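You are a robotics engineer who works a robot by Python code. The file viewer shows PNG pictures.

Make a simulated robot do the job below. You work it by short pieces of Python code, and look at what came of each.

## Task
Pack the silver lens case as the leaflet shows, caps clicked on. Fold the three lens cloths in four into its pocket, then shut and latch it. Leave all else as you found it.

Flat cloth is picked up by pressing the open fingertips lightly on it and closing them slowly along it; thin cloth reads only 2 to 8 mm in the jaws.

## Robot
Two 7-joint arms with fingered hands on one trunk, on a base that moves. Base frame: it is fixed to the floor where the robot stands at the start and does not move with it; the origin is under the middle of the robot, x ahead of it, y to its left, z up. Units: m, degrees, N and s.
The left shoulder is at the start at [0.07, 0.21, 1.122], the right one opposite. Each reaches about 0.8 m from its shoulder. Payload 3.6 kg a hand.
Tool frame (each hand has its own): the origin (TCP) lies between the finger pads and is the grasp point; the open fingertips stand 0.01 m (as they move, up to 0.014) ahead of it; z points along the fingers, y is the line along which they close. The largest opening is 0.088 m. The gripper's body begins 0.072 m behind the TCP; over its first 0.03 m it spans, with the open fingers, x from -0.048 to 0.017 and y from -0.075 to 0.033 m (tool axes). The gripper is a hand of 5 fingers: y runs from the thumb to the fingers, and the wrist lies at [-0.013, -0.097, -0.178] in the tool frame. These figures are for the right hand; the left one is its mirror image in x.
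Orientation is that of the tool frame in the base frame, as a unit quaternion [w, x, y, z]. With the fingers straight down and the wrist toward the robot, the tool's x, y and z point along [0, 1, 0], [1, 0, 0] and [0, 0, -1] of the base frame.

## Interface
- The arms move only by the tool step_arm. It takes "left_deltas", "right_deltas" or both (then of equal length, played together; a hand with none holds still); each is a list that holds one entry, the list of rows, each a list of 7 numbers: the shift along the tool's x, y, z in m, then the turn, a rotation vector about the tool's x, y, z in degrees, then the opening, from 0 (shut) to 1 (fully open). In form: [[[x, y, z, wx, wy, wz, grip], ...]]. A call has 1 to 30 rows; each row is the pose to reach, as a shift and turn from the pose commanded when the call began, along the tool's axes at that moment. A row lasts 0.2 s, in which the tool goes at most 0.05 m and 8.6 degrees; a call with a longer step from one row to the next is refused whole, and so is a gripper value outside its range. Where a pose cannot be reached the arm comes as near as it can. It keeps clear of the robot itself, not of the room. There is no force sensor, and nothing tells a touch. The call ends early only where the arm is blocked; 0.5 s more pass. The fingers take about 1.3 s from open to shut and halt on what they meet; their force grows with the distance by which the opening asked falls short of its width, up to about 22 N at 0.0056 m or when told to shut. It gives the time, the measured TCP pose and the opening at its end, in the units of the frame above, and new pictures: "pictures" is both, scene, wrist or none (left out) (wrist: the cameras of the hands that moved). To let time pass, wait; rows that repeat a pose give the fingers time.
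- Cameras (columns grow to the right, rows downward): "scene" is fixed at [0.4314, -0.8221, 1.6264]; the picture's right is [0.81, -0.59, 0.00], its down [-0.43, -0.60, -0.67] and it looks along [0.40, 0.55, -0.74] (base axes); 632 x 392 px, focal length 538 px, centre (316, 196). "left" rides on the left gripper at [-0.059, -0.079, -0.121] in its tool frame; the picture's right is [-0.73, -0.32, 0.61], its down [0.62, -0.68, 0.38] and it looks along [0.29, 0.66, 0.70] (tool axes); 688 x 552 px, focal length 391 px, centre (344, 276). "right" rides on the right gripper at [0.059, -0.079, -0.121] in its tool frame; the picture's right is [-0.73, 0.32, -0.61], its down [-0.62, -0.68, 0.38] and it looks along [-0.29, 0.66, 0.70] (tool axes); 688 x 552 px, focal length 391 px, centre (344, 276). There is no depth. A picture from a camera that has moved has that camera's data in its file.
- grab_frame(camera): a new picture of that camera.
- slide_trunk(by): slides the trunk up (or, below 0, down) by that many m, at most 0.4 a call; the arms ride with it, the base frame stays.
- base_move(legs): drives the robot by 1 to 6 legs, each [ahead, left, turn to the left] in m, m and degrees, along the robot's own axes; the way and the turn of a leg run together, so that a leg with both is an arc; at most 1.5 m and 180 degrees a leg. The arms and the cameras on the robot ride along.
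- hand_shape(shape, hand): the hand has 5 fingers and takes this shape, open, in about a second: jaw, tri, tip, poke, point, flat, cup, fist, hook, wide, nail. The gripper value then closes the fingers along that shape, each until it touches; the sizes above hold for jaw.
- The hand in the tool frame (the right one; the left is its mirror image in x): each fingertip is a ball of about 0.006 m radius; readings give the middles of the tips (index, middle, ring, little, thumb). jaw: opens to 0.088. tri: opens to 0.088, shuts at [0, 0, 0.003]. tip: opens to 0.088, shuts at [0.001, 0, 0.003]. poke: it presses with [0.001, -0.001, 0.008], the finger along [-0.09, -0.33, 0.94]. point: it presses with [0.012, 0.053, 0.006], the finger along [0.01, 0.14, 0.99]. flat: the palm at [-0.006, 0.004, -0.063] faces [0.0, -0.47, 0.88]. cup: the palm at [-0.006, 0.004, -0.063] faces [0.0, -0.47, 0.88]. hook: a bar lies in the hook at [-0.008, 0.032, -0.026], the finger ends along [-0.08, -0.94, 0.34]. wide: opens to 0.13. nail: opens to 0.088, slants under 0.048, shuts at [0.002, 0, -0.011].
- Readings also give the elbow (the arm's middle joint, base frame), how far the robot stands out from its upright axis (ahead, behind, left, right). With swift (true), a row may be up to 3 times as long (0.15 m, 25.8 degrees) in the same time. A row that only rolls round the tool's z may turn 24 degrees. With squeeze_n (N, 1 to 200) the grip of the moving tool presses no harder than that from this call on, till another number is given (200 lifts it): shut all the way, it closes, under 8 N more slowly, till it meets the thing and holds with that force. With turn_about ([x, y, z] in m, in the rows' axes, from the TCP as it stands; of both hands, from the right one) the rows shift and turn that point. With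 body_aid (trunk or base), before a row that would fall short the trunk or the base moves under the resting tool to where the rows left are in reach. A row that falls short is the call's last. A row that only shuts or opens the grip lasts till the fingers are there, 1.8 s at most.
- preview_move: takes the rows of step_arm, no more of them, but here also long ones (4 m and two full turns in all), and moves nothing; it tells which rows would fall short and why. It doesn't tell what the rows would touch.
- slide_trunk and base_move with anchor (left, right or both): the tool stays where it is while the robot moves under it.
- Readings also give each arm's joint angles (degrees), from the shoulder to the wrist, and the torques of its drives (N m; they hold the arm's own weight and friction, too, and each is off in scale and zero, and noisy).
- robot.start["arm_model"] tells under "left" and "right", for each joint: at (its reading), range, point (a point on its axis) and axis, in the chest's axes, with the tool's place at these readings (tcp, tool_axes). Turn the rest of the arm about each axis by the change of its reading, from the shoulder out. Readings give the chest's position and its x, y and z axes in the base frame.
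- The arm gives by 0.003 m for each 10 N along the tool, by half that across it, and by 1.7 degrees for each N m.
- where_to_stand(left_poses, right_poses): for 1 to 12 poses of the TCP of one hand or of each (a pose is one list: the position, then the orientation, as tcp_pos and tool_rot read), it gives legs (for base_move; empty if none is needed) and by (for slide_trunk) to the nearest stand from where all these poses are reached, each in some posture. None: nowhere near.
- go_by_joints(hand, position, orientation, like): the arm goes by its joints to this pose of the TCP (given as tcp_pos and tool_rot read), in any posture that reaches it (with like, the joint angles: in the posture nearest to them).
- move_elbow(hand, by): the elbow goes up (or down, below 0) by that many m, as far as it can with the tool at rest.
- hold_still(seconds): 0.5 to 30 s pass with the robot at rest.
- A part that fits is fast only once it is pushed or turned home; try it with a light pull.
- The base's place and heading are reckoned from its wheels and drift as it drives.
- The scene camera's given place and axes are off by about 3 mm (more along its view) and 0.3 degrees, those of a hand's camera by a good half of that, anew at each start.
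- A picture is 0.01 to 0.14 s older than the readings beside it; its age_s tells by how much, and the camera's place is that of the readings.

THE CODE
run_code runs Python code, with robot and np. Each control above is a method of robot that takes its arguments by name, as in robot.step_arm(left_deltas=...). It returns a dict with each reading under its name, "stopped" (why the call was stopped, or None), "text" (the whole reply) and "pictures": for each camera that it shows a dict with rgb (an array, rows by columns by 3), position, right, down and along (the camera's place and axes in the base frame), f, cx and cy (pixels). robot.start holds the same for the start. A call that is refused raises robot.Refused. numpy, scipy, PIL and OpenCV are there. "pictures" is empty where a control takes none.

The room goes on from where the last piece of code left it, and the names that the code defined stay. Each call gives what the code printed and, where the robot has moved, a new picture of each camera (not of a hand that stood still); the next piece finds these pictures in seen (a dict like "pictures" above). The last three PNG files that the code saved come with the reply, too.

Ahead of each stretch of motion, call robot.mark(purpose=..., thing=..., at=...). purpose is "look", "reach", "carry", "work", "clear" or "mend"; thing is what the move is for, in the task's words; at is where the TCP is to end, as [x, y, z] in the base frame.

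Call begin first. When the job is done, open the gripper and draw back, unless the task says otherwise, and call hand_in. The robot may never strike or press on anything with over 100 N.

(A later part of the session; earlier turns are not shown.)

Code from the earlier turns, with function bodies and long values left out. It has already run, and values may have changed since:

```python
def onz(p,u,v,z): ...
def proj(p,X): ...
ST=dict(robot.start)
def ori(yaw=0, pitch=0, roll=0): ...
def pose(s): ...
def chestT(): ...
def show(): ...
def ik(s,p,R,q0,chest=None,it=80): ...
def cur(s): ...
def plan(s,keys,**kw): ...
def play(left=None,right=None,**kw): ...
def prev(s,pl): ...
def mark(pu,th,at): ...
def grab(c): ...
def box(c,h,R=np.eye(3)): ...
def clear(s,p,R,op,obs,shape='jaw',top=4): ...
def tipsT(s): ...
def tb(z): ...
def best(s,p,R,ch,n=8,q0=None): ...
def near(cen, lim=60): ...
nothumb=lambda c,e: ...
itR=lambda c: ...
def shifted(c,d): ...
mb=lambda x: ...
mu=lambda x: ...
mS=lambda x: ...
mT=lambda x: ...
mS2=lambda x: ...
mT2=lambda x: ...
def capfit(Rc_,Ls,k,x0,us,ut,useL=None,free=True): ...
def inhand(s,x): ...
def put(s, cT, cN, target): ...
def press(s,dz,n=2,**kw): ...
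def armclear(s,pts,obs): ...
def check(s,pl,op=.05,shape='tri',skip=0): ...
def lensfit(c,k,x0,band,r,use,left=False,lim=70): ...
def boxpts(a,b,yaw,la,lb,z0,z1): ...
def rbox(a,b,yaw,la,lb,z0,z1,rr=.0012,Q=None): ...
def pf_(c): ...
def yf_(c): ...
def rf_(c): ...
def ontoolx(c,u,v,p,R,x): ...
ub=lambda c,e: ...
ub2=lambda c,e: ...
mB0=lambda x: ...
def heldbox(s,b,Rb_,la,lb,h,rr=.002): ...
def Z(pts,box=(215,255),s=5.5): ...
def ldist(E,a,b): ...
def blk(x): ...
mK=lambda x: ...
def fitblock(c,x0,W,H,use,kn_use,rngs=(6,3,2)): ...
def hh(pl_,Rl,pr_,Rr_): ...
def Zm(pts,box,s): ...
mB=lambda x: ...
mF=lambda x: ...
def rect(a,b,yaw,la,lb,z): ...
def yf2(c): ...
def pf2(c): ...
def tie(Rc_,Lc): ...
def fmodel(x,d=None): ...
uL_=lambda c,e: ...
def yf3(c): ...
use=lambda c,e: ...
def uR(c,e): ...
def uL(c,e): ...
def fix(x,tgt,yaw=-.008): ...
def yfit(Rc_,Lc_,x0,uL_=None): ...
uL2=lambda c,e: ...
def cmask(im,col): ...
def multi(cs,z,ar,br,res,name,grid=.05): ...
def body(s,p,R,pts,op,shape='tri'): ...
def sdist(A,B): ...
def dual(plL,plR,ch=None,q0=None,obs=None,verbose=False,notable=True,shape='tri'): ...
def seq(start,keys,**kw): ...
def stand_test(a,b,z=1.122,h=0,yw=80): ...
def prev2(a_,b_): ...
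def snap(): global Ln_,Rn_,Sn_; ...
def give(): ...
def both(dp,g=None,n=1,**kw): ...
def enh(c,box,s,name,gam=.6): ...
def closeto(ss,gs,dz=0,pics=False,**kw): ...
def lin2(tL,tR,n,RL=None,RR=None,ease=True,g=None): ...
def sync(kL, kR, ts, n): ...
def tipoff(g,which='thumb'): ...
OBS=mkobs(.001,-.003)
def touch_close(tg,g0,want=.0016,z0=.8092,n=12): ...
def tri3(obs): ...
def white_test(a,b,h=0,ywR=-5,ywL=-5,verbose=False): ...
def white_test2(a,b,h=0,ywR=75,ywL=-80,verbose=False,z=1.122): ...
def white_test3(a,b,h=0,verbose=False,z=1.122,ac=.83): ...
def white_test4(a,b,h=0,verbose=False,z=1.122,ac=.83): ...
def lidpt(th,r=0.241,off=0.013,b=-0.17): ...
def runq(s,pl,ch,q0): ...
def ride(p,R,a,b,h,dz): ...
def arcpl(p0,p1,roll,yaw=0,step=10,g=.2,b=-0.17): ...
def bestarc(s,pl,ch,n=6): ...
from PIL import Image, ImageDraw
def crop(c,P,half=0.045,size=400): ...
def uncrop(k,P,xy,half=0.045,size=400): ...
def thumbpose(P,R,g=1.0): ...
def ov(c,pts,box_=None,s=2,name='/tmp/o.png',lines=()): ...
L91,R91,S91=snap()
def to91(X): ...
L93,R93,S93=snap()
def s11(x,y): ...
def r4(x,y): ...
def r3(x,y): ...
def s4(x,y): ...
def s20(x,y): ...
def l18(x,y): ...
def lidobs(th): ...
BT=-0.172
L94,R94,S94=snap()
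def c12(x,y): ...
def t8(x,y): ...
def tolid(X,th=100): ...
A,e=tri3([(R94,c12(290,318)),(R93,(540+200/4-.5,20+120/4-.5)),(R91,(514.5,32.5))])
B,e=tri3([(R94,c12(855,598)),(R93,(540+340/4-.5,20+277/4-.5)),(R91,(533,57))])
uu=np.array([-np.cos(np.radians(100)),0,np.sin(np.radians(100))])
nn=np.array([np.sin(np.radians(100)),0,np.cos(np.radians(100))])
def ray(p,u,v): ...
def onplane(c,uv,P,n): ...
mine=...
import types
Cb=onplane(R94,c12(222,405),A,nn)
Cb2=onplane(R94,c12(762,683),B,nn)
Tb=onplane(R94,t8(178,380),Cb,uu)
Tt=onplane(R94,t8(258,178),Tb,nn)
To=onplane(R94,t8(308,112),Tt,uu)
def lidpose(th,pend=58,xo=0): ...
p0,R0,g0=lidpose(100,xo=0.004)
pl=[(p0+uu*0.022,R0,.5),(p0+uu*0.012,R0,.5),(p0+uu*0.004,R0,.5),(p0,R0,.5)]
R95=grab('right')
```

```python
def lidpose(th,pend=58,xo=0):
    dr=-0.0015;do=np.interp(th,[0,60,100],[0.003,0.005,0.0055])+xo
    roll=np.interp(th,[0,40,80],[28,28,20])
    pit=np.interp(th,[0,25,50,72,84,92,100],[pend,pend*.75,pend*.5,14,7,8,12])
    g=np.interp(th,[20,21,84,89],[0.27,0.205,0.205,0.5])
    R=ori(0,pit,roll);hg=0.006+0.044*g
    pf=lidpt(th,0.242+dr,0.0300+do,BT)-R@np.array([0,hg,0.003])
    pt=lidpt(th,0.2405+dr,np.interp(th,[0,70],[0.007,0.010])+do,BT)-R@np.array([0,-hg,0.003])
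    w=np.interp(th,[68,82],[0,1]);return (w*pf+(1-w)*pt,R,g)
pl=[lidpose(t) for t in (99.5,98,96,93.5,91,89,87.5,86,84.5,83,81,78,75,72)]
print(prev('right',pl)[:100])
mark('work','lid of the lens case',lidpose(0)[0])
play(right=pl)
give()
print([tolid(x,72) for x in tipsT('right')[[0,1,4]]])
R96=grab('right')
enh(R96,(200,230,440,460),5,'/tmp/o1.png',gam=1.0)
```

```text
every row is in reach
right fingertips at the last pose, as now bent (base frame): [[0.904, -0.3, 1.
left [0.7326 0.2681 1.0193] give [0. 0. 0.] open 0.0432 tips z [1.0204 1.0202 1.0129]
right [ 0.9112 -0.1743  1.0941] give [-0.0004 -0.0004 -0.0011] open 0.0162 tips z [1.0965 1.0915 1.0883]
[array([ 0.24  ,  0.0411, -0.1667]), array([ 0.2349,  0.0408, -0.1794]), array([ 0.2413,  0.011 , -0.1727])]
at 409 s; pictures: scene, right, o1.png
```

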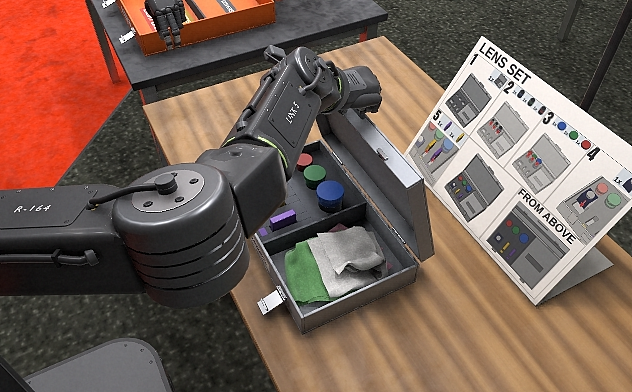

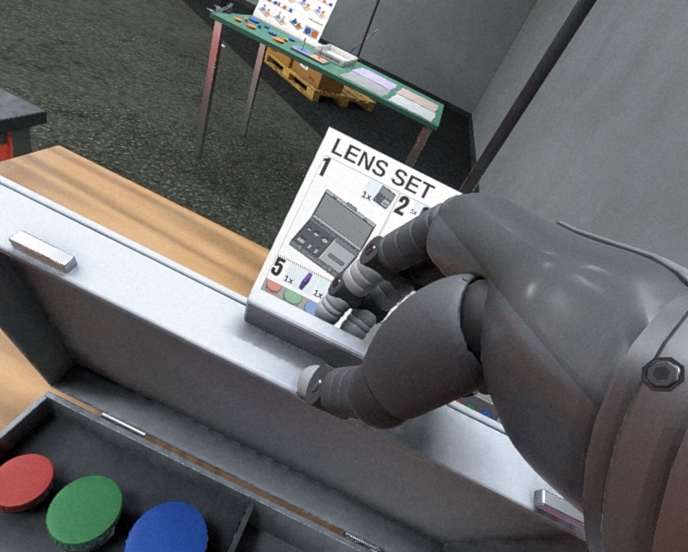

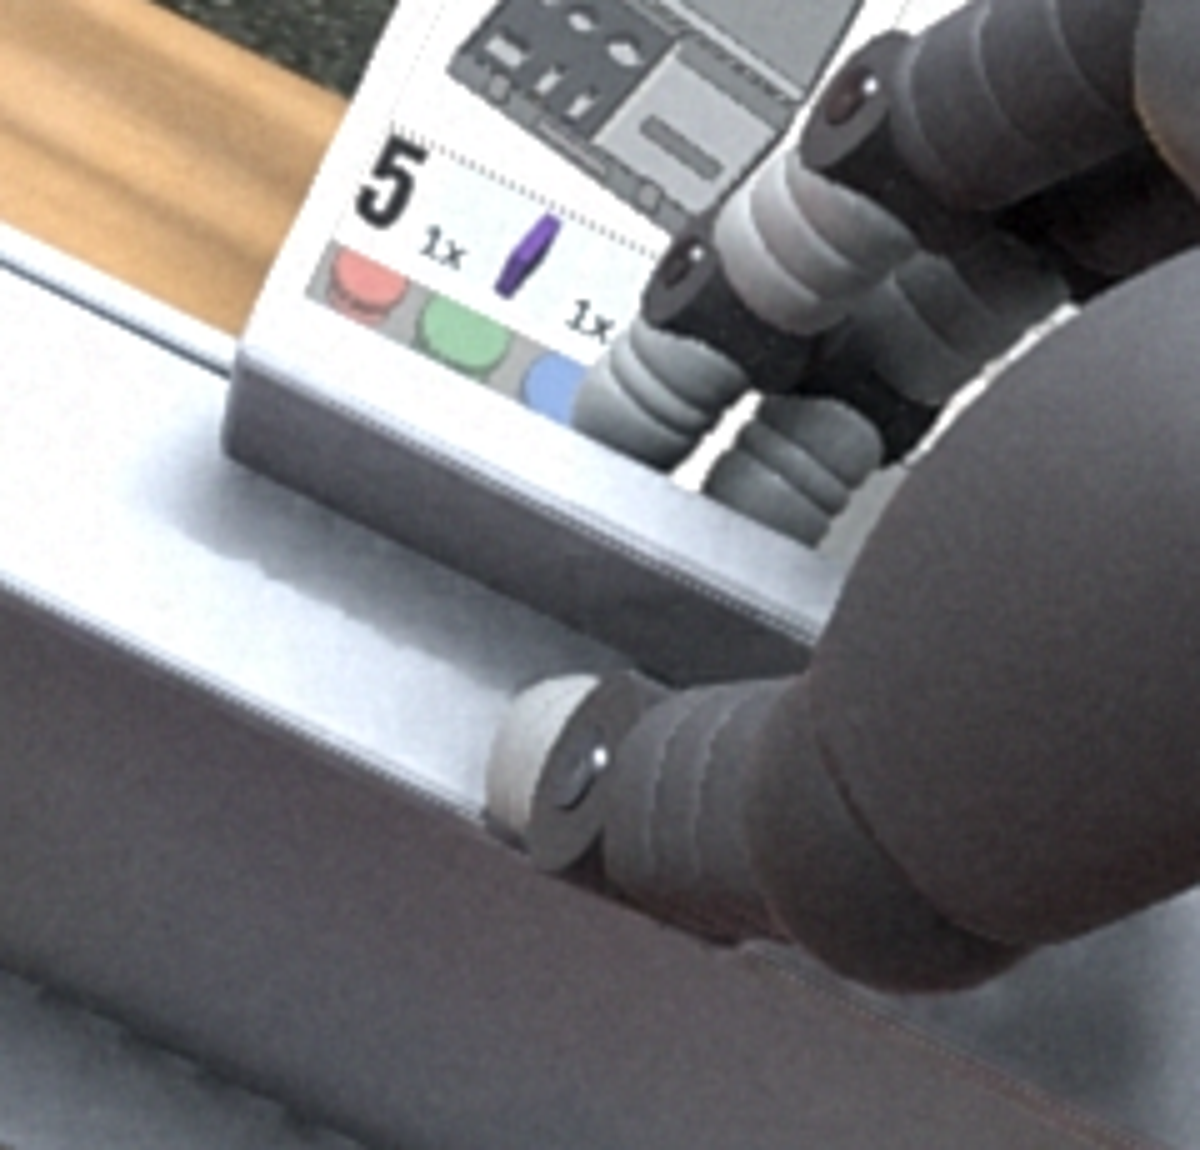

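```python
def avg(n=8):
    Ss=[grab('scene') for _ in range(n)];Sa=dict(Ss[0]);Sa['rgb']=np.mean([s['rgb'] for s in Ss],0).astype(np.uint8);return Sa
S96=avg()
import cv2
P0=np.array([1.2635,-0.074,1.066]);ex=np.array([0,-0.422,0]);ey=np.array([1.115-1.2635,0,0.80-1.066])
src=np.float32([np.ravel(proj(S96,P0+ex*i+ey*j))[:2] for i,j in ((-.03,-.03),(1.03,-.03),(1.03,1.03),(-.03,1.03))])
Mh=cv2.getPerspectiveTransform(src,np.float32([(0,0),(1400,0),(1400,1010),(0,1010)]))
Image.fromarray(cv2.warpPerspective(S96['rgb'],Mh,(1400,1010),flags=cv2.INTER_CUBIC)).save('/tmp/o1.png')
# where the lid is now
for nm,uv in (('tab base inner left',(200+226/5-.5,230+455/5-.5)),('tab top inner left',(200+238/5-.5,230+352/5-.5))):
    X=onplane(R96,uv,[0,-0.1367,0],[0,1,0]);print(nm,X,tolid(X,72))
```

```text
tab base inner left [ 0.9182 -0.1367  1.0804] [ 0.227   0.0292 -0.1367]
tab top inner left [ 0.9113 -0.1367  1.0986] [ 0.2464  0.0284 -0.1367]
at 409 s; pictures: o1.png
```

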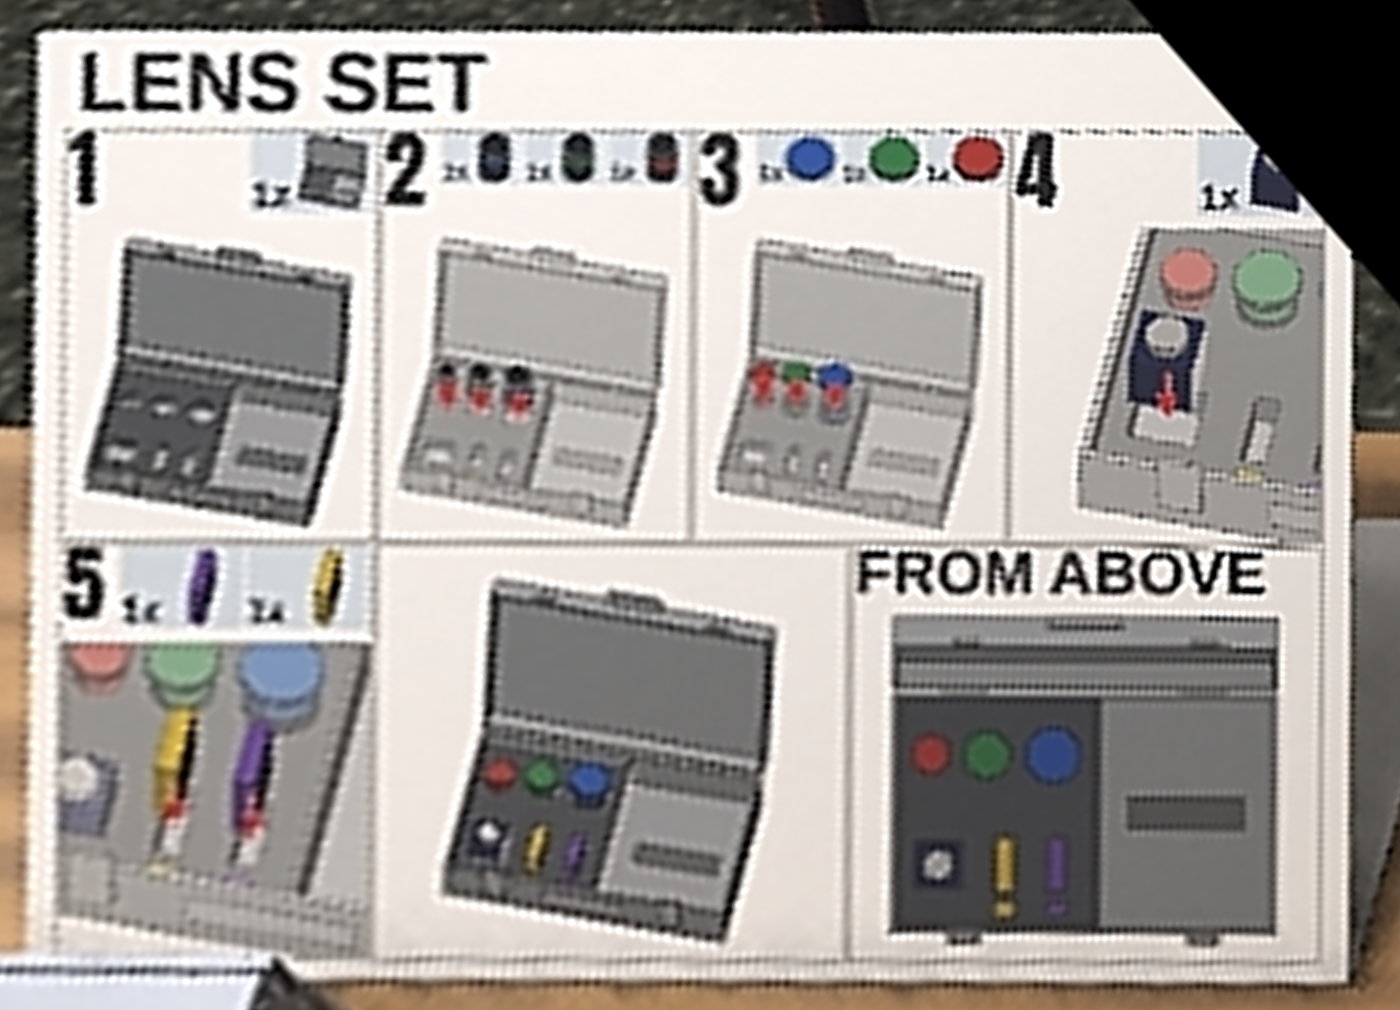

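```python
pl=[lidpose(t) for t in (70.5,68,64,59,53,47,41,35,29,23,18,13.5,9.5,6.5,4,2.2,1,0.3)]
print(prev('right',pl)[:30])
play(right=pl)
give();show()
print([tolid(x,0) for x in tipsT('right')[[0,1,4]]])
L97,R97,S97=snap()
enh(R97,(200,230,440,460),5,'/tmp/o1.png',gam=1.0)
ov(S97,[],(190,120,440,350),4,'/tmp/o2.png')
```

```text
every row is in reach
right fi
left [0.7327 0.2679 1.0193] give [0. 0. 0.] open 0.0432 tips z [1.0204 1.0202 1.0129]
right [ 0.7276 -0.175   0.883 ] give [-0.0009 -0.0008 -0.0016] open 0.0223 tips z [0.8976 0.8944 0.8666]
left [0.7327 0.2679 1.0193] ypr [-83.6   8.1  -0.1] open 0.0432 tri q [78.7, 72.9, -82.0, 85.8, 130.9, -74.5, -78.5] elb [0.439 0.423 1.2  ]
right [ 0.7276 -0.175   0.883 ] ypr [-0.1 57.8 28.3] open 0.0223 tri q [45.7, 49.0, -106.0, 106.9, -76.7, -66.9, 145.4] elb [ 0.48  -0.494  1.058]
base [ 0.2526 -0.0764  0.15  ] chest z 1.2191 t 413.1 stopped None
[array([ 0.2236,  0.0421, -0.1671]), array([ 0.2172,  0.0389, -0.179 ]), array([ 0.2404,  0.0111, -0.1738])]
at 413 s; pictures: scene, right, o1.png, o2.png
```

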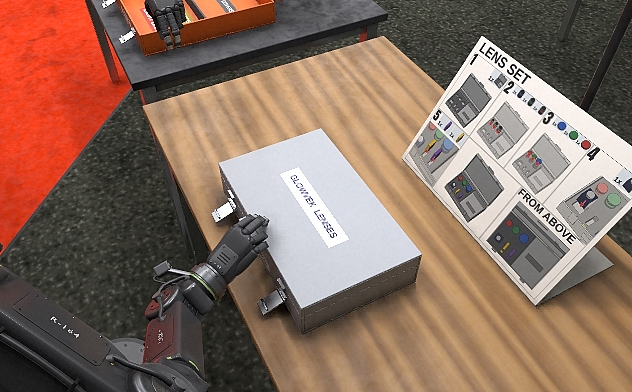

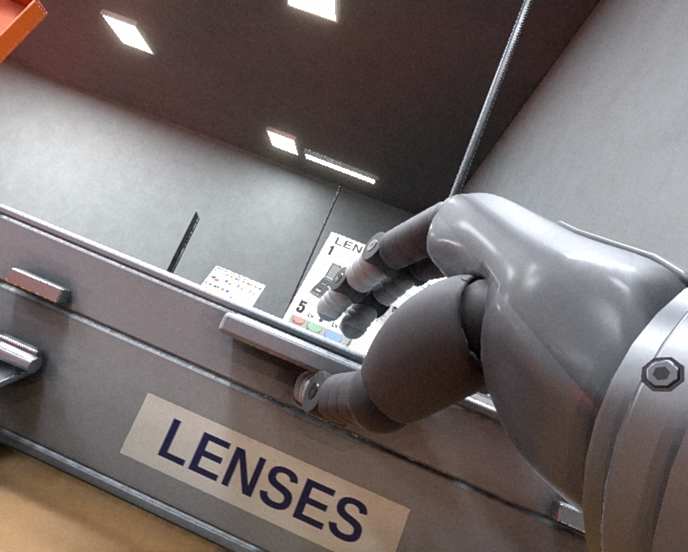

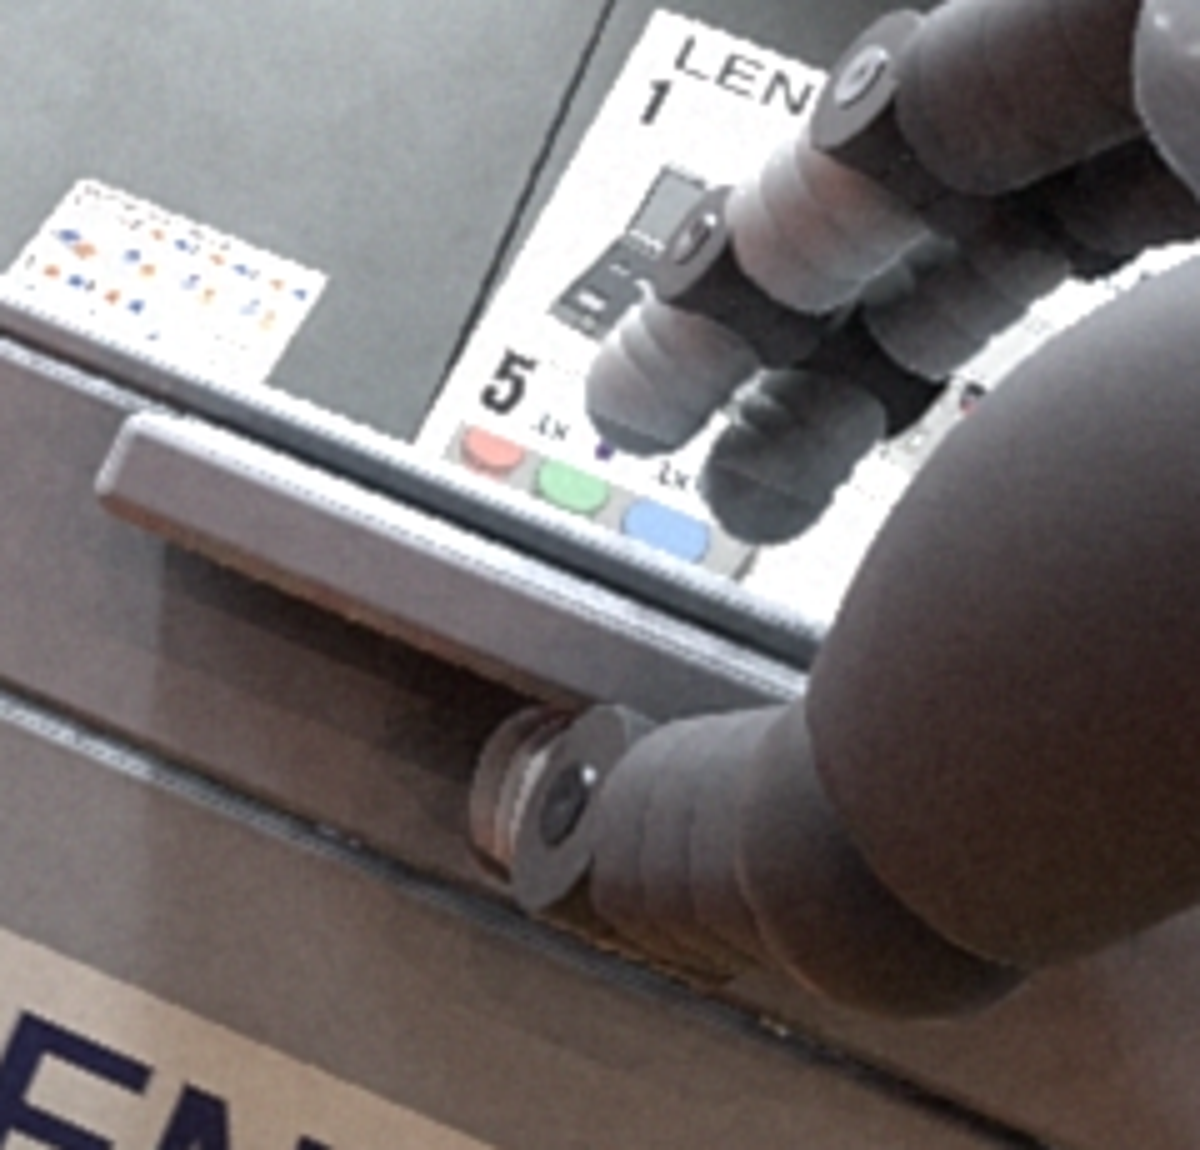

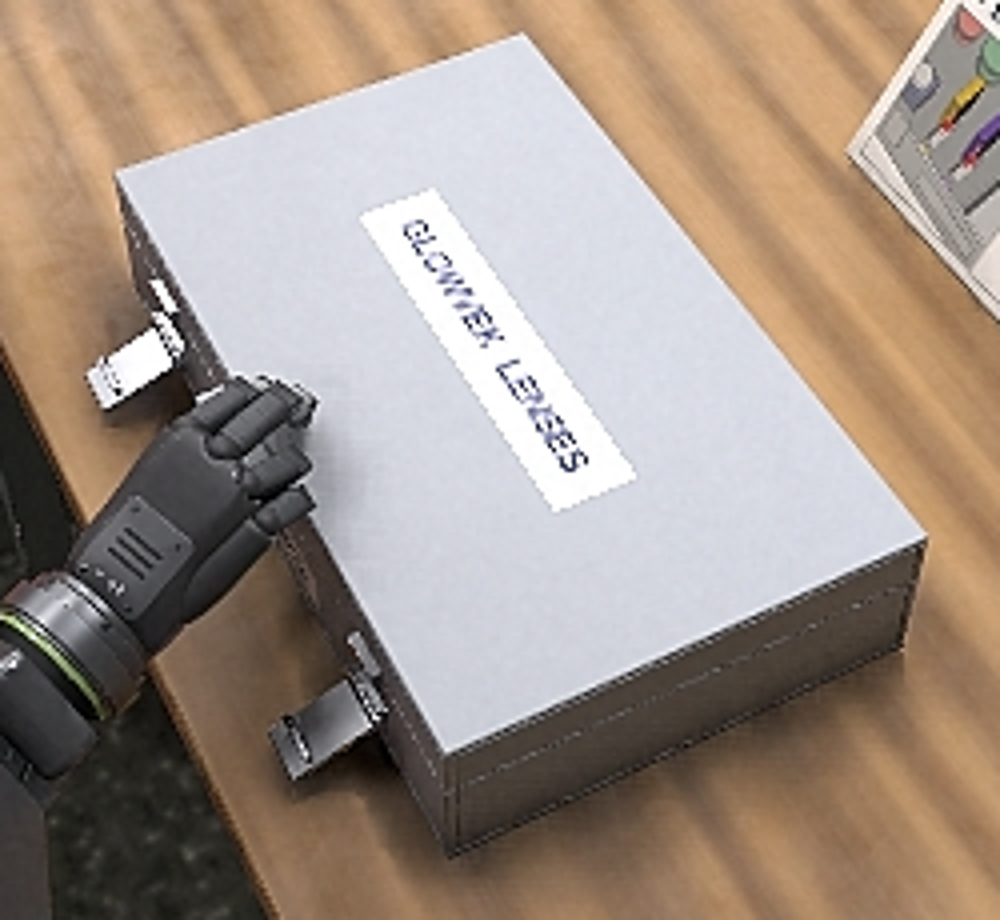

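```python
for k in ('lidL','lidR','lidP','lidT','lidB','lidH','purple','bluecap','foam','div'): OBS.pop(k,None)
OBS['case']=box([.845,-.17,.8425],[.115,.185,.0425]);OBS['tab']=box([.722,-.171,.879],[.009,.034,.004])
def thumbpose(P,R,g=1.0):
    return np.array(P,float)-R@np.array([0,-0.006-0.044*g,0.003-0.002*g])
def latchkeys(bl,Rl):
    return [(thumbpose(P,Rl),Rl,1.0) for P in ((0.664,bl-0.018,0.815),(0.690,bl-0.004,0.810),(0.692,bl,0.835),(0.702,bl,0.858),(0.716,bl,0.865))]
for pit,roll in ((66,28),(66,35),(70,35),(62,35)):
    Rl=ori(0,pit,roll);p,R=cur('right')
    k0=[(p+[-0.03,-0.012,-0.002],ori(0,60,29),0.5)]
    pl=plan('right',k0+latchkeys(-0.286,Rl)+[(thumbpose((0.665,-0.24,0.86),Rl),Rl,1.0)]+latchkeys(-0.057,Rl),v=0.03,w=6,blend=0.002)
    print(pit,roll,len(pl),prev('right',pl).split('\n')[0],runq('right',pl,chestT(),ST['right_joint angles'])[:4])
    for bl in (-0.286,-0.057):
        print('   ',[clear('right',p_,R_,.088,OBS,'tri',3) for p_,R_,g_ in latchkeys(bl,Rl)[1:2]])
```

```text
66 28 21 every row is in reach (0.0002, 2.4, 5, array([  43.592 ,   30.5879, -101.2566,  100.4569,  -75.3972,  -71.0718,  131.8557]))
    [[(0.0028, 'thumb', 'table'), (0.0074, 'fingers', 'case'), (0.0313, 'wrist', 'table')]]
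    [[(0.0028, 'thumb', 'table'), (0.0074, 'fingers', 'case'), (0.0182, 'fingers', 'tab')]]
66 35 21 right hand would fall short: row 6, 7 (row 6: joint 6, 7 at its end (1 is at the shoulder); short by 0.008 m and 1.0 degrees; another posture of the arm reaches the last pose; with body_aid the robot looks for a place from which the rows are in reach) (0.0099, 1.0, 4, array([  52.0752,   30.6115, -111.6273,   98.9275,  -75.5383,  -73.2865,  142.954 ]))
    [[(0.0028, 'thumb', 'table'), (0.0071, 'fingers', 'case'), (0.0236, 'wrist', 'table')]]
    [[(0.0028, 'thumb', 'table'), (0.0071, 'fingers', 'case'), (0.0111, 'fingers', 'tab')]]
70 35 21 right hand would fall short: row 6, 7 (row 6: joint 6, 7 at its end (1 is at the shoulder); short by 0.008 m and 1.0 degrees; another posture of the arm reaches the last pose; with body_aid the robot looks for a place from which the rows are in reach) (0.01, 1.0, 4, array([  48.4264,   30.6509, -108.235 ,   96.7682,  -81.7038,  -72.9587,  142.8119]))
    [[(0.0029, 'thumb', 'table'), (0.0101, 'fingers', 'case'), (0.0214, 'wrist', 'table')]]
    [[(0.0029, 'thumb', 'table'), (0.0101, 'fingers', 'case'), (0.0152, 'fingers', 'tab')]]
62 35 21 right hand would fall short: row 6, 7, 9 (row 6: joint 6, 7 at its end (1 is at the shoulder); short by 0.01 m and 1.0 degrees; another posture of the arm reaches the last pose; with body_aid the robot looks for a place from which the rows are in reach) (0.011, 1.0, 4, array([  53.7534,   31.1211, -112.2067,  100.892 ,  -70.838 ,  -71.7051,  142.8336]))
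    [[(0.0027, 'thumb', 'table'), (0.0036, 'fingers', 'case'), (0.0259, 'fingers', 'caseR')]]
    [[(0.0027, 'thumb', 'table'), (0.0036, 'fingers', 'case'), (0.0077, 'fingers', 'tab')]]
at 413 s; pictures: scene
```

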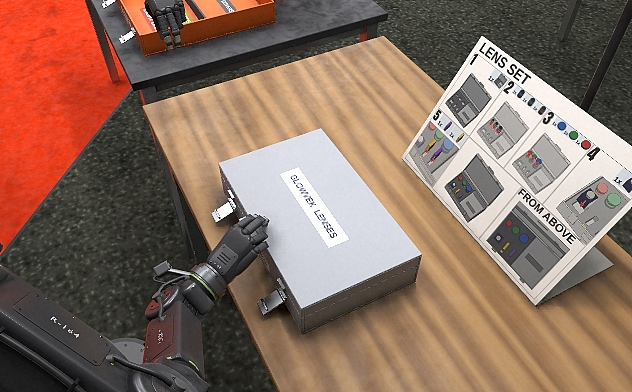

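```python
for pit,roll,yaw in ((66,28,0),(66,22,0),(66,16,0),(66,10,0),(70,22,0),(66,28,-10),(66,35,-15),(66,10,10)):
    Rl=ori(yaw,pit,roll);p,R=cur('right')
    k0=[(p+[-0.03,-0.012,-0.002],ori(0,60,27),0.5)]
    pl=plan('right',k0+latchkeys(-0.286,Rl),v=0.015,w=6,blend=0.002)
    q=np.array(ST['right_joint angles']);qs=[]
    for P_,R_,g in pl: q,e,pt=ik('right',P_,R_,q);qs.append(q)
    qs=np.array(qs)
    print(pit,roll,yaw,prev('right',pl).split('\n')[0][:60],runq('right',pl,chestT(),ST['right_joint angles'])[:3],qs[-6].round(0),qs[-1].round(0),best('right',*latchkeys(-0.286,Rl)[1][:2],chestT()))
```

```text
66 28 0 every row is in reach (0.0002, 2.1, 10) [  43.   58. -110.   95.  -94.  -76.  166.] [  49.   62. -108.  102.  -92.  -70.  164.] (12.0, array([-10., -11.,  32.,  93., -69.,  61.,  78.]), array([ 0.295, -0.237,  0.916]))
66 22 0 every row is in reach (0.0002, 1.0, 10) [  42.   58. -109.   98.  -90.  -78.  158.] [  47.   62. -107.  105.  -86.  -71.  155.] (10.8, array([-13., -12.,  29.,  96., -67.,  54.,  73.]), array([ 0.281, -0.229,  0.919]))
66 16 0 every row is in reach (0.0002, 1.0, 9) [  37.   57. -103.  100.  -87.  -78.  149.] [  42.   61. -100.  108.  -82.  -72.  146.] (10.0, array([-16., -13.,  26.,  98., -63.,  48.,  67.]), array([ 0.268, -0.224,  0.922]))
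66 10 0 every row is in reach (0.0002, 1.0, 8) [ 31.  56. -95. 102. -84. -78. 141.] [ 35.  60. -93. 110. -79. -73. 137.] (42.1, array([-18.,  35., -24., 100.,  54.,  39., -26.]), array([ 0.273, -0.445,  0.965]))
70 22 0 every row is in reach (0.0002, 1.0, 8) [ 34.  57. -99.  95. -96. -78. 158.] [ 38.  61. -97. 103. -92. -71. 155.] (11.6, array([-13., -11.,  29.,  93., -61.,  57.,  67.]), array([ 0.282, -0.233,  0.918]))
66 28 -10 every row is in reach (0.0002, 1.0, 8) [ 33.  57. -99.  98. -89. -78. 156.] [ 38.  61. -97. 106. -85. -72. 152.] (11.7, array([-16., -11.,  26.,  96., -59.,  48.,  68.]), array([ 0.269, -0.232,  0.921]))
66 35 -15 every row is in reach (0.0002, 1.0, 8) [ 32.  57. -97.  96. -92. -78. 160.] [ 36.  61. -95. 104. -87. -72. 157.] (8.0, array([ -12.,  -15.,   32.,   95.,  116.,  -55., -107.]), array([ 0.285, -0.215,  0.921]))
66 10 10 every row is in reach (0.0002, 2.1, 10) [  42.   58. -109.   99.  -89.  -77.  151.] [  48.   62. -107.  107.  -85.  -70.  148.] (10.0, array([-14., -13.,  29.,  98., -69.,  53.,  70.]), array([ 0.278, -0.225,  0.92 ]))
at 413 s; pictures: scene
```

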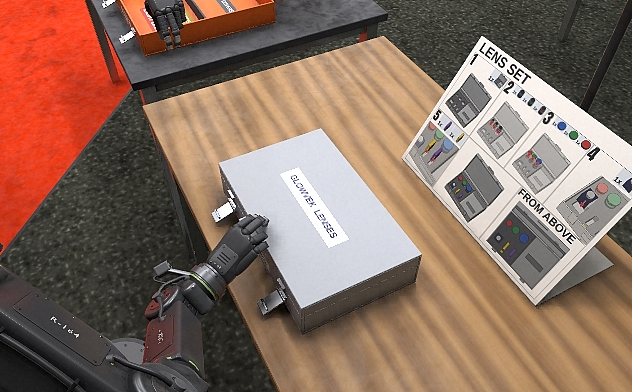

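```python
Rl=ori(0,66,18);p,R=cur('right');BR=-0.286
keys=[(p+[-0.028,-0.012,-0.002],ori(0,60,26),0.4),(thumbpose((0.668,-0.265,0.835),Rl),Rl,1.0),(thumbpose((0.667,BR-0.008,0.817),Rl),Rl,1.0)]
pl=plan('right',keys,v=0.022,w=5,blend=0.02)
print(len(pl),[clear('right',p_,R_,g_*.088,OBS,'tri',1)[0] for p_,R_,g_ in pl])
if check('right',pl,op=.088,skip=4):
    mark('reach','right latch of the lens case',thumbpose((0.690,BR,0.810),Rl))
    play(right=pl)
show();print(tipsT('right').round(4),ST['right_fingertips'])
L98,R98,S98=snap()
enh(R98,(130,330,430,552),4,'/tmp/o1.png',gam=0.8)
ov(S98,[],(220,250,330,345),10,'/tmp/o2.png')
```

```text
8 [(0.0046, 'fingers', 'case'), (0.0098, 'fingers', 'tab'), (0.018, 'fingers', 'case'), (0.0249, 'fingers', 'case'), (0.0316, 'thumb', 'table'), (0.0226, 'thumb', 'table'), (0.0141, 'thumb', 'table'), (0.0097, 'thumb', 'table')]
every row is in reach | hand (0.0097, 'thumb', 'table') | arm (0.091, 'table') | margin 1.0 end q [  37.   60. -106.  102.  -89.  -80.  151.] elbow [ 0.43 -0.53  1.07]
left [0.7328 0.2676 1.0193] ypr [-83.6   8.   -0.1] open 0.0432 tri q [78.7, 72.8, -82.1, 85.7, 130.9, -74.5, -78.6] elb [0.44  0.423 1.2  ]
right [ 0.6857 -0.2964  0.8633] ypr [ 0.3 65.8 18. ] open 0.0815 tri q [18.1, 60.7, -82.4, 102.4, -97.0, -70.4, 151.8] elb [ 0.385 -0.535  1.054]
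base [ 0.2526 -0.0764  0.15  ] chest z 1.2195 t 415.2 stopped None
[[ 0.706  -0.2901  0.908 ]
 [ 0.7105 -0.3012  0.9071]
 [ 0.6487 -0.3307  0.8729]
 [ 0.6462 -0.3409  0.8738]
 [ 0.6664 -0.2961  0.8177]] [[0.0058, 0.0491, 0.0021], [-0.0061, 0.0501, 0.0029], [-0.0208, -0.0065, -0.0465], [-0.0297, -0.0067, -0.0522], [0.0, -0.0495, 0.0011]]
at 416 s; pictures: scene, right, o1.png, o2.png
```

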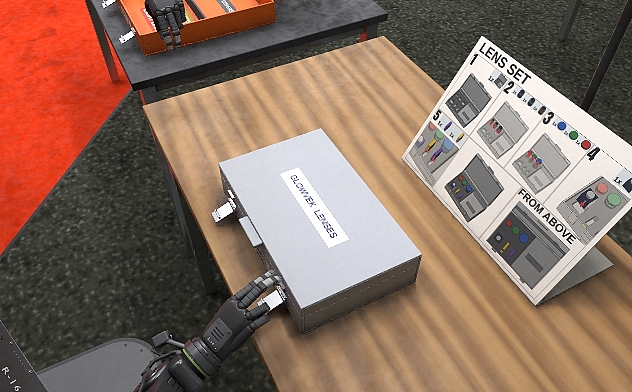

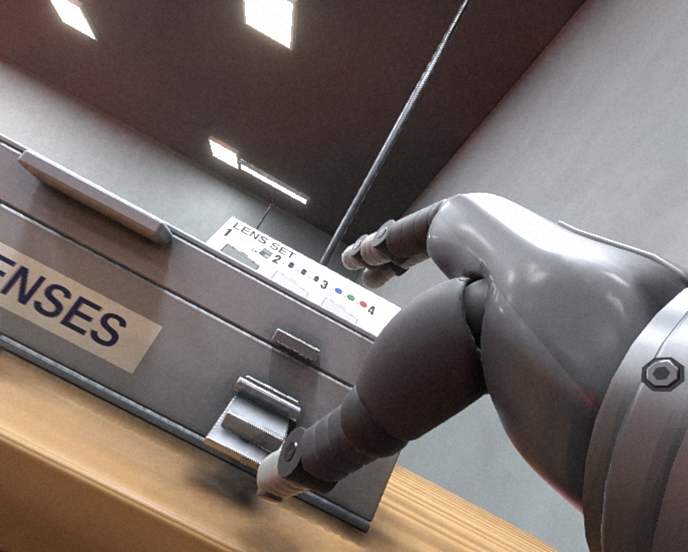

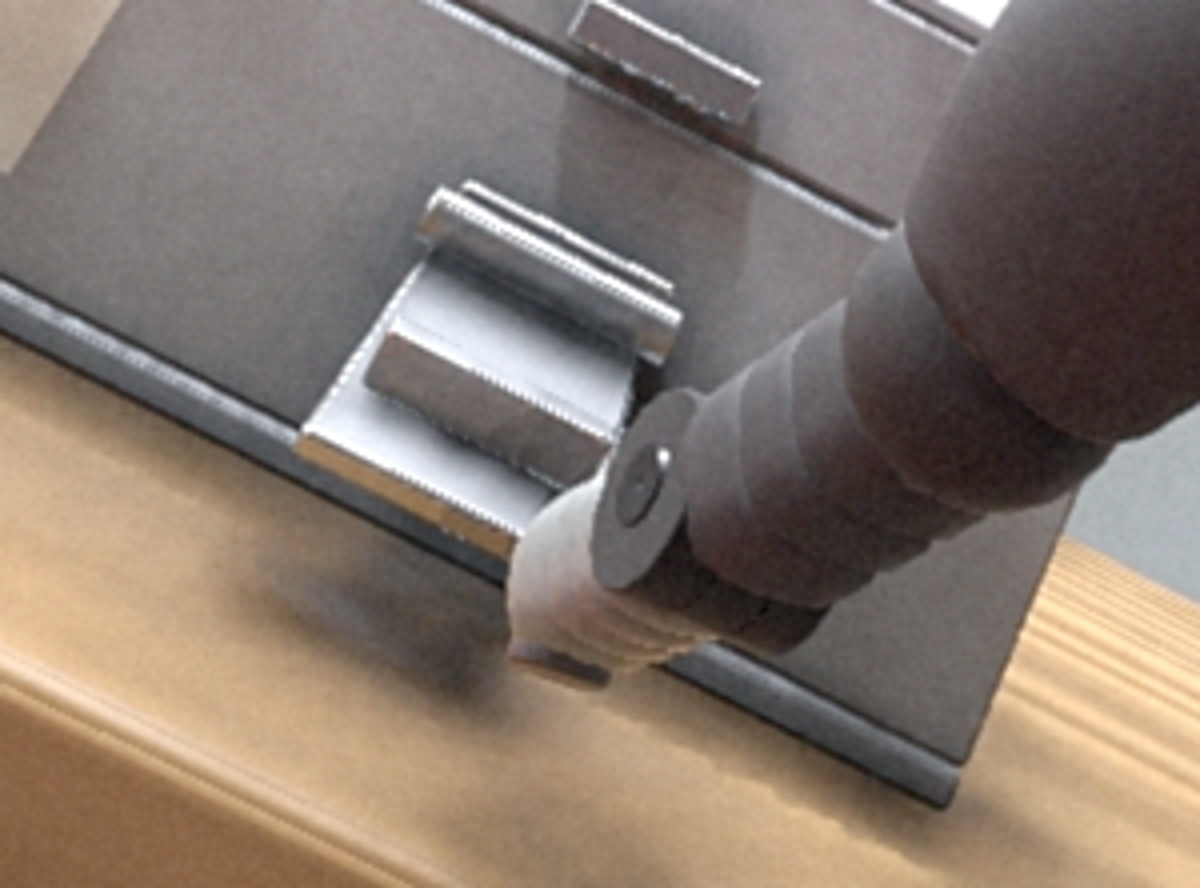

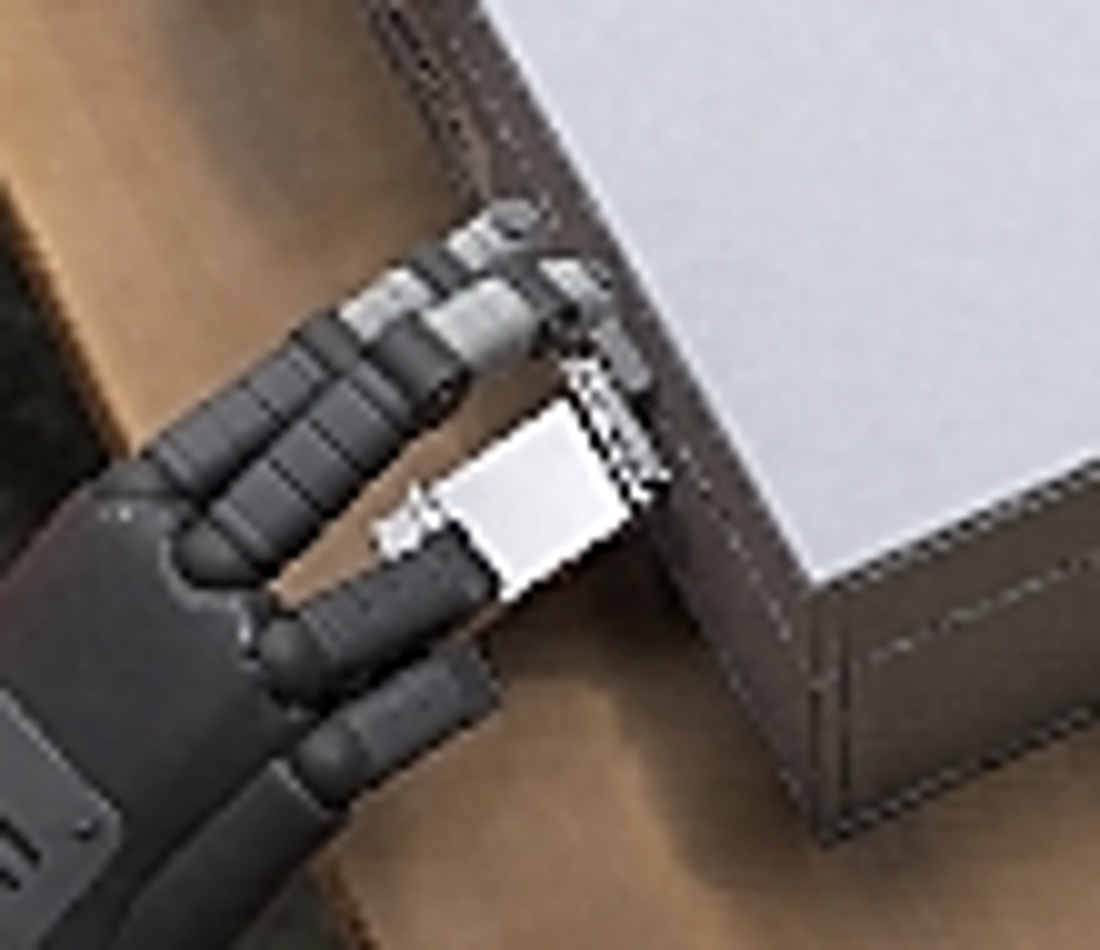

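```python
def q4(x,y): return (130+x/4-.5,330+y/4-.5)
def s10(x,y): return (220+x/10-.5,250+y/10-.5)
print('tip top bmax',tri3([(R98,q4(303,428)),(S98,s10(372,528))]))
PinL=tri3([(R98,q4(428,212)),(R91,(291/2-.5,985/2-.5))]);print('pin left end',PinL)
print('pin right end',tri3([(R98,q4(672,340)),(R91,(388/2-.5,1035/2-.5))]))
print('plate root left',tri3([(R98,q4(422,262)),(R91,(289/2-.5,996/2-.5))]))
for b in (-0.271,-0.273,-0.275): print(b,'tip top',onplane(R98,q4(303,428),[0,b,0],[0,1,0]),'tip bot',onplane(R98,q4(295,452),[0,b,0],[0,1,0]))
print('wall foot',onz(R98,*q4(950,808),0.80),onz(R98,*q4(0,332),0.80))
for nm,xy in (('catch top left',(590,0)),('catch bottom left',(570,38)),('catch bottom right',(745,125))): print(nm,onplane(R98,q4(*xy),[0.7255,0,0],[1,0,0]))
for nm,xy in (('seam',(700,130)),('lid top',(900,5))): print(nm,onplane(R98,q4(*xy),[0.731,0,0],[1,0,0]))
p,R=pose('right')
X=onplane(R98,q4(640,485),p+R@[0.0065,0,0],R[:,0]);print('distal joint',R.T@(X-p),X)
X=onplane(R98,q4(555,688),p,R[:,0]);print('nail',R.T@(X-p),X)
ov(R98,list(tipsT('right')[[4]]),(200,400,360,530),6,'/tmp/o1.png')
```

```text
tip top bmax (array([ 0.6823, -0.2701,  0.8169]), [0.0001, 0.0001])
pin left end (array([ 0.7232, -0.2689,  0.8347]), [0.0005, 0.0005])
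pin right end (array([ 0.7238, -0.3002,  0.8343]), [0.0, 0.0])
plate root left (array([ 0.7222, -0.2711,  0.8298]), [0.0005, 0.0005])
-0.271 tip top [ 0.6673 -0.271   0.8197] tip bot [ 0.6747 -0.271   0.8164]
-0.273 tip top [ 0.6294 -0.273   0.827 ] tip bot [ 0.6347 -0.273   0.8246]
-0.275 tip top [ 0.5916 -0.275   0.8343] tip bot [ 0.5948 -0.275   0.8329]
wall foot [ 0.7416 -0.3586  0.8   ] [ 0.7416 -0.2306  0.8   ]
catch top left [ 0.7255 -0.2728  0.8645]
catch bottom left [ 0.7255 -0.2729  0.8594]
catch bottom right [ 0.7255 -0.2966  0.8599]
seam [ 0.731  -0.2924  0.8572]
lid top [ 0.731  -0.308   0.8829]
distal joint [ 0.0065 -0.0447 -0.0141] [ 0.6534 -0.2947  0.8289]
nail [-0.     -0.0558 -0.0011] [ 0.6619 -0.2968  0.8128]
at 416 s; pictures: o1.png
```

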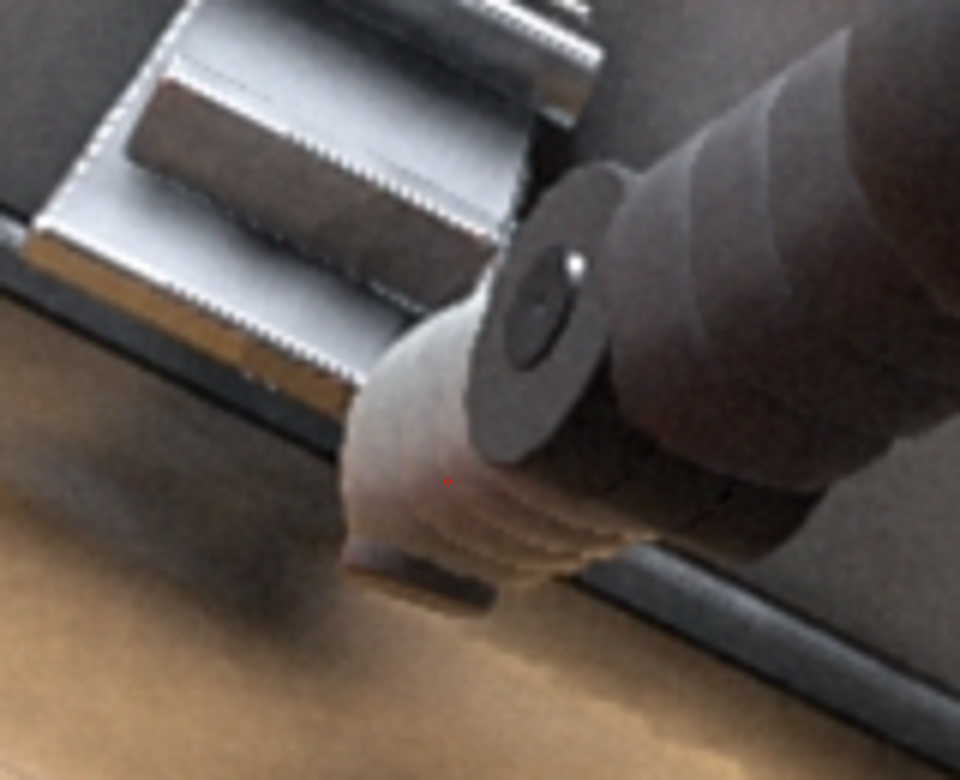

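```python
def toolframe(c):
    # tool pose from the camera's told place
    Rc=np.c_[c['right'],c['down'],c['along']];Rt=np.c_[[-0.73,0.32,-0.61],[-0.62,-0.68,0.38],[-0.29,0.66,0.70]]
    return Rc
Rc98=np.c_[R98['right'],R98['down'],R98['along']];p,R=pose('right')
def joint_from_px(uv):
    X=onplane(R98,uv,p+R@[0.0065,0,0],R[:,0]);return R.T@(X-p)
for g,uv,tip in ((1.0,q4(640,485),(-0.0495,0.0011)),(0.5,(200+530/5-.5,230+920/5-.5),(-0.0287,0.0024)),(0.45,(617/2-.5,820/2-.5),(-0.0262,0.0025)),(0.2,(200+575/5-.5,230+770/5-.5),(-0.015,0.003))):
    J=joint_from_px(uv);d=np.array(tip)-J[1:];print(g,J.round(4),np.linalg.norm(d).round(4),np.degrees(np.arctan2(d[0],d[1])).round(1))
for pit,roll in ((72,18),(76,18),(72,12)):
    Rl=ori(0,pit,roll);g=0.68
    ks=[(thumbpose(P,Rl,g),Rl,g) for P in ((0.672,BR-0.004,0.810),(0.690,BR,0.809),(0.692,BR,0.83),(0.702,BR,0.855),(0.716,BR,0.865))]
    pl=plan('right',ks,v=0.015,w=6,blend=0.002)
    print(pit,roll,prev('right',pl).split('\n')[0][:150],runq('right',pl,chestT(),ST['right_joint angles'])[:4])
    print([clear('right',p_,R_,g*.088,OBS,'tri',3) for p_,R_,g_ in ks[1:3]])
```

```text
1.0 [ 0.0065 -0.0447 -0.0141] 0.016 -17.7
0.5 [ 0.0065 -0.033  -0.0142] 0.0171 14.4
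0.45 [ 0.0065 -0.0317 -0.0147] 0.018 17.7
0.2 [ 0.0065 -0.0217 -0.0116] 0.0161 24.8
72 18 every row is in reach (0.0002, 3.9, 1, array([ 22.5932,  58.4433, -79.7027, 100.8713, -97.4693, -68.9808, 151.3088]))
[[(0.0021, 'thumb', 'table'), (0.0074, 'fingers', 'case'), (0.0201, 'fingers', 'caseF')], [(0.0105, 'fingers', 'case'), (0.0231, 'thumb', 'table'), (0.0303, 'thumb', 'case')]]
76 18 every row is in reach (0.0002, 1.0, 2, array([  22.2138,   56.7672,  -79.9361,   97.8636, -101.0917,  -72.6731,  152.5501]))
[[(0.0022, 'thumb', 'table'), (0.0122, 'fingers', 'case'), (0.0243, 'fingers', 'caseF')], [(0.0151, 'fingers', 'case'), (0.0232, 'thumb', 'table'), (0.0302, 'thumb', 'case')]]
72 12 every row is in reach (0.0002, 2.4, 1, array([ 20.9744,  56.9485, -78.3847, 102.8173, -93.1404, -71.1056, 142.8069]))
[[(0.0021, 'thumb', 'table'), (0.0083, 'fingers', 'case'), (0.0208, 'fingers', 'caseF')], [(0.0112, 'fingers', 'case'), (0.0231, 'thumb', 'table'), (0.0302, 'thumb', 'case')]]
at 418 s; pictures: scene
```

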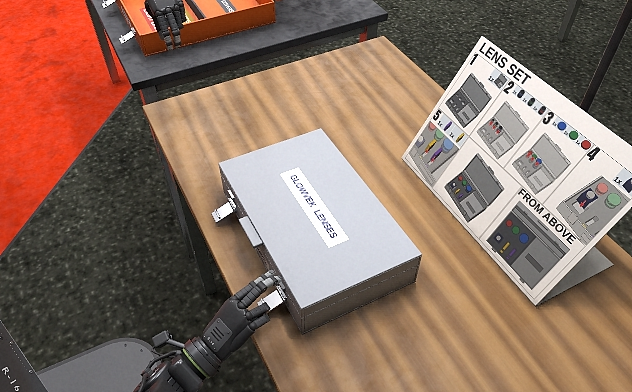

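```python
Rl=ori(0,70,18);GL=0.7
def tp(P): return (thumbpose(P,Rl,GL),Rl,GL)
pl=[(thumbpose((0.669,BR-0.006,0.815),ori(0,68,18),0.85),ori(0,68,18),0.85),tp((0.672,BR-0.004,0.8115)),tp((0.676,BR-0.002,0.8095)),tp((0.680,BR,0.809)),tp((0.6835,BR+0.001,0.809))]
E0={s:pose(s)[0]-cur(s)[0] for s in ('left','right')};print(E0)
play(right=pl)
give();print(tipsT('right').round(4),ST['right_fingertips'][4])
L99,R99,S99=snap()
enh(R99,(130,300,430,522),4,'/tmp/o1.png',gam=0.8)
```

```text
{'left': array([0., 0., 0.]), 'right': array([-0.0007, -0.0021,  0.0002])}
left [0.7327 0.2676 1.0194] give [0. 0. 0.] open 0.0432 tips z [1.0204 1.0202 1.013 ]
right [ 0.694  -0.2866  0.8443] give [ 0.0001  0.001  -0.    ] open 0.0597 tips z [0.8794 0.8781 0.8088]
[[ 0.7084 -0.2784  0.8794]
 [ 0.7118 -0.292   0.8781]
 [ 0.6576 -0.3209  0.8514]
 [ 0.654  -0.3314  0.8518]
 [ 0.6828 -0.286   0.8088]] [0.0001, -0.0372, 0.0017]
at 422 s; pictures: scene, right, o1.png
```

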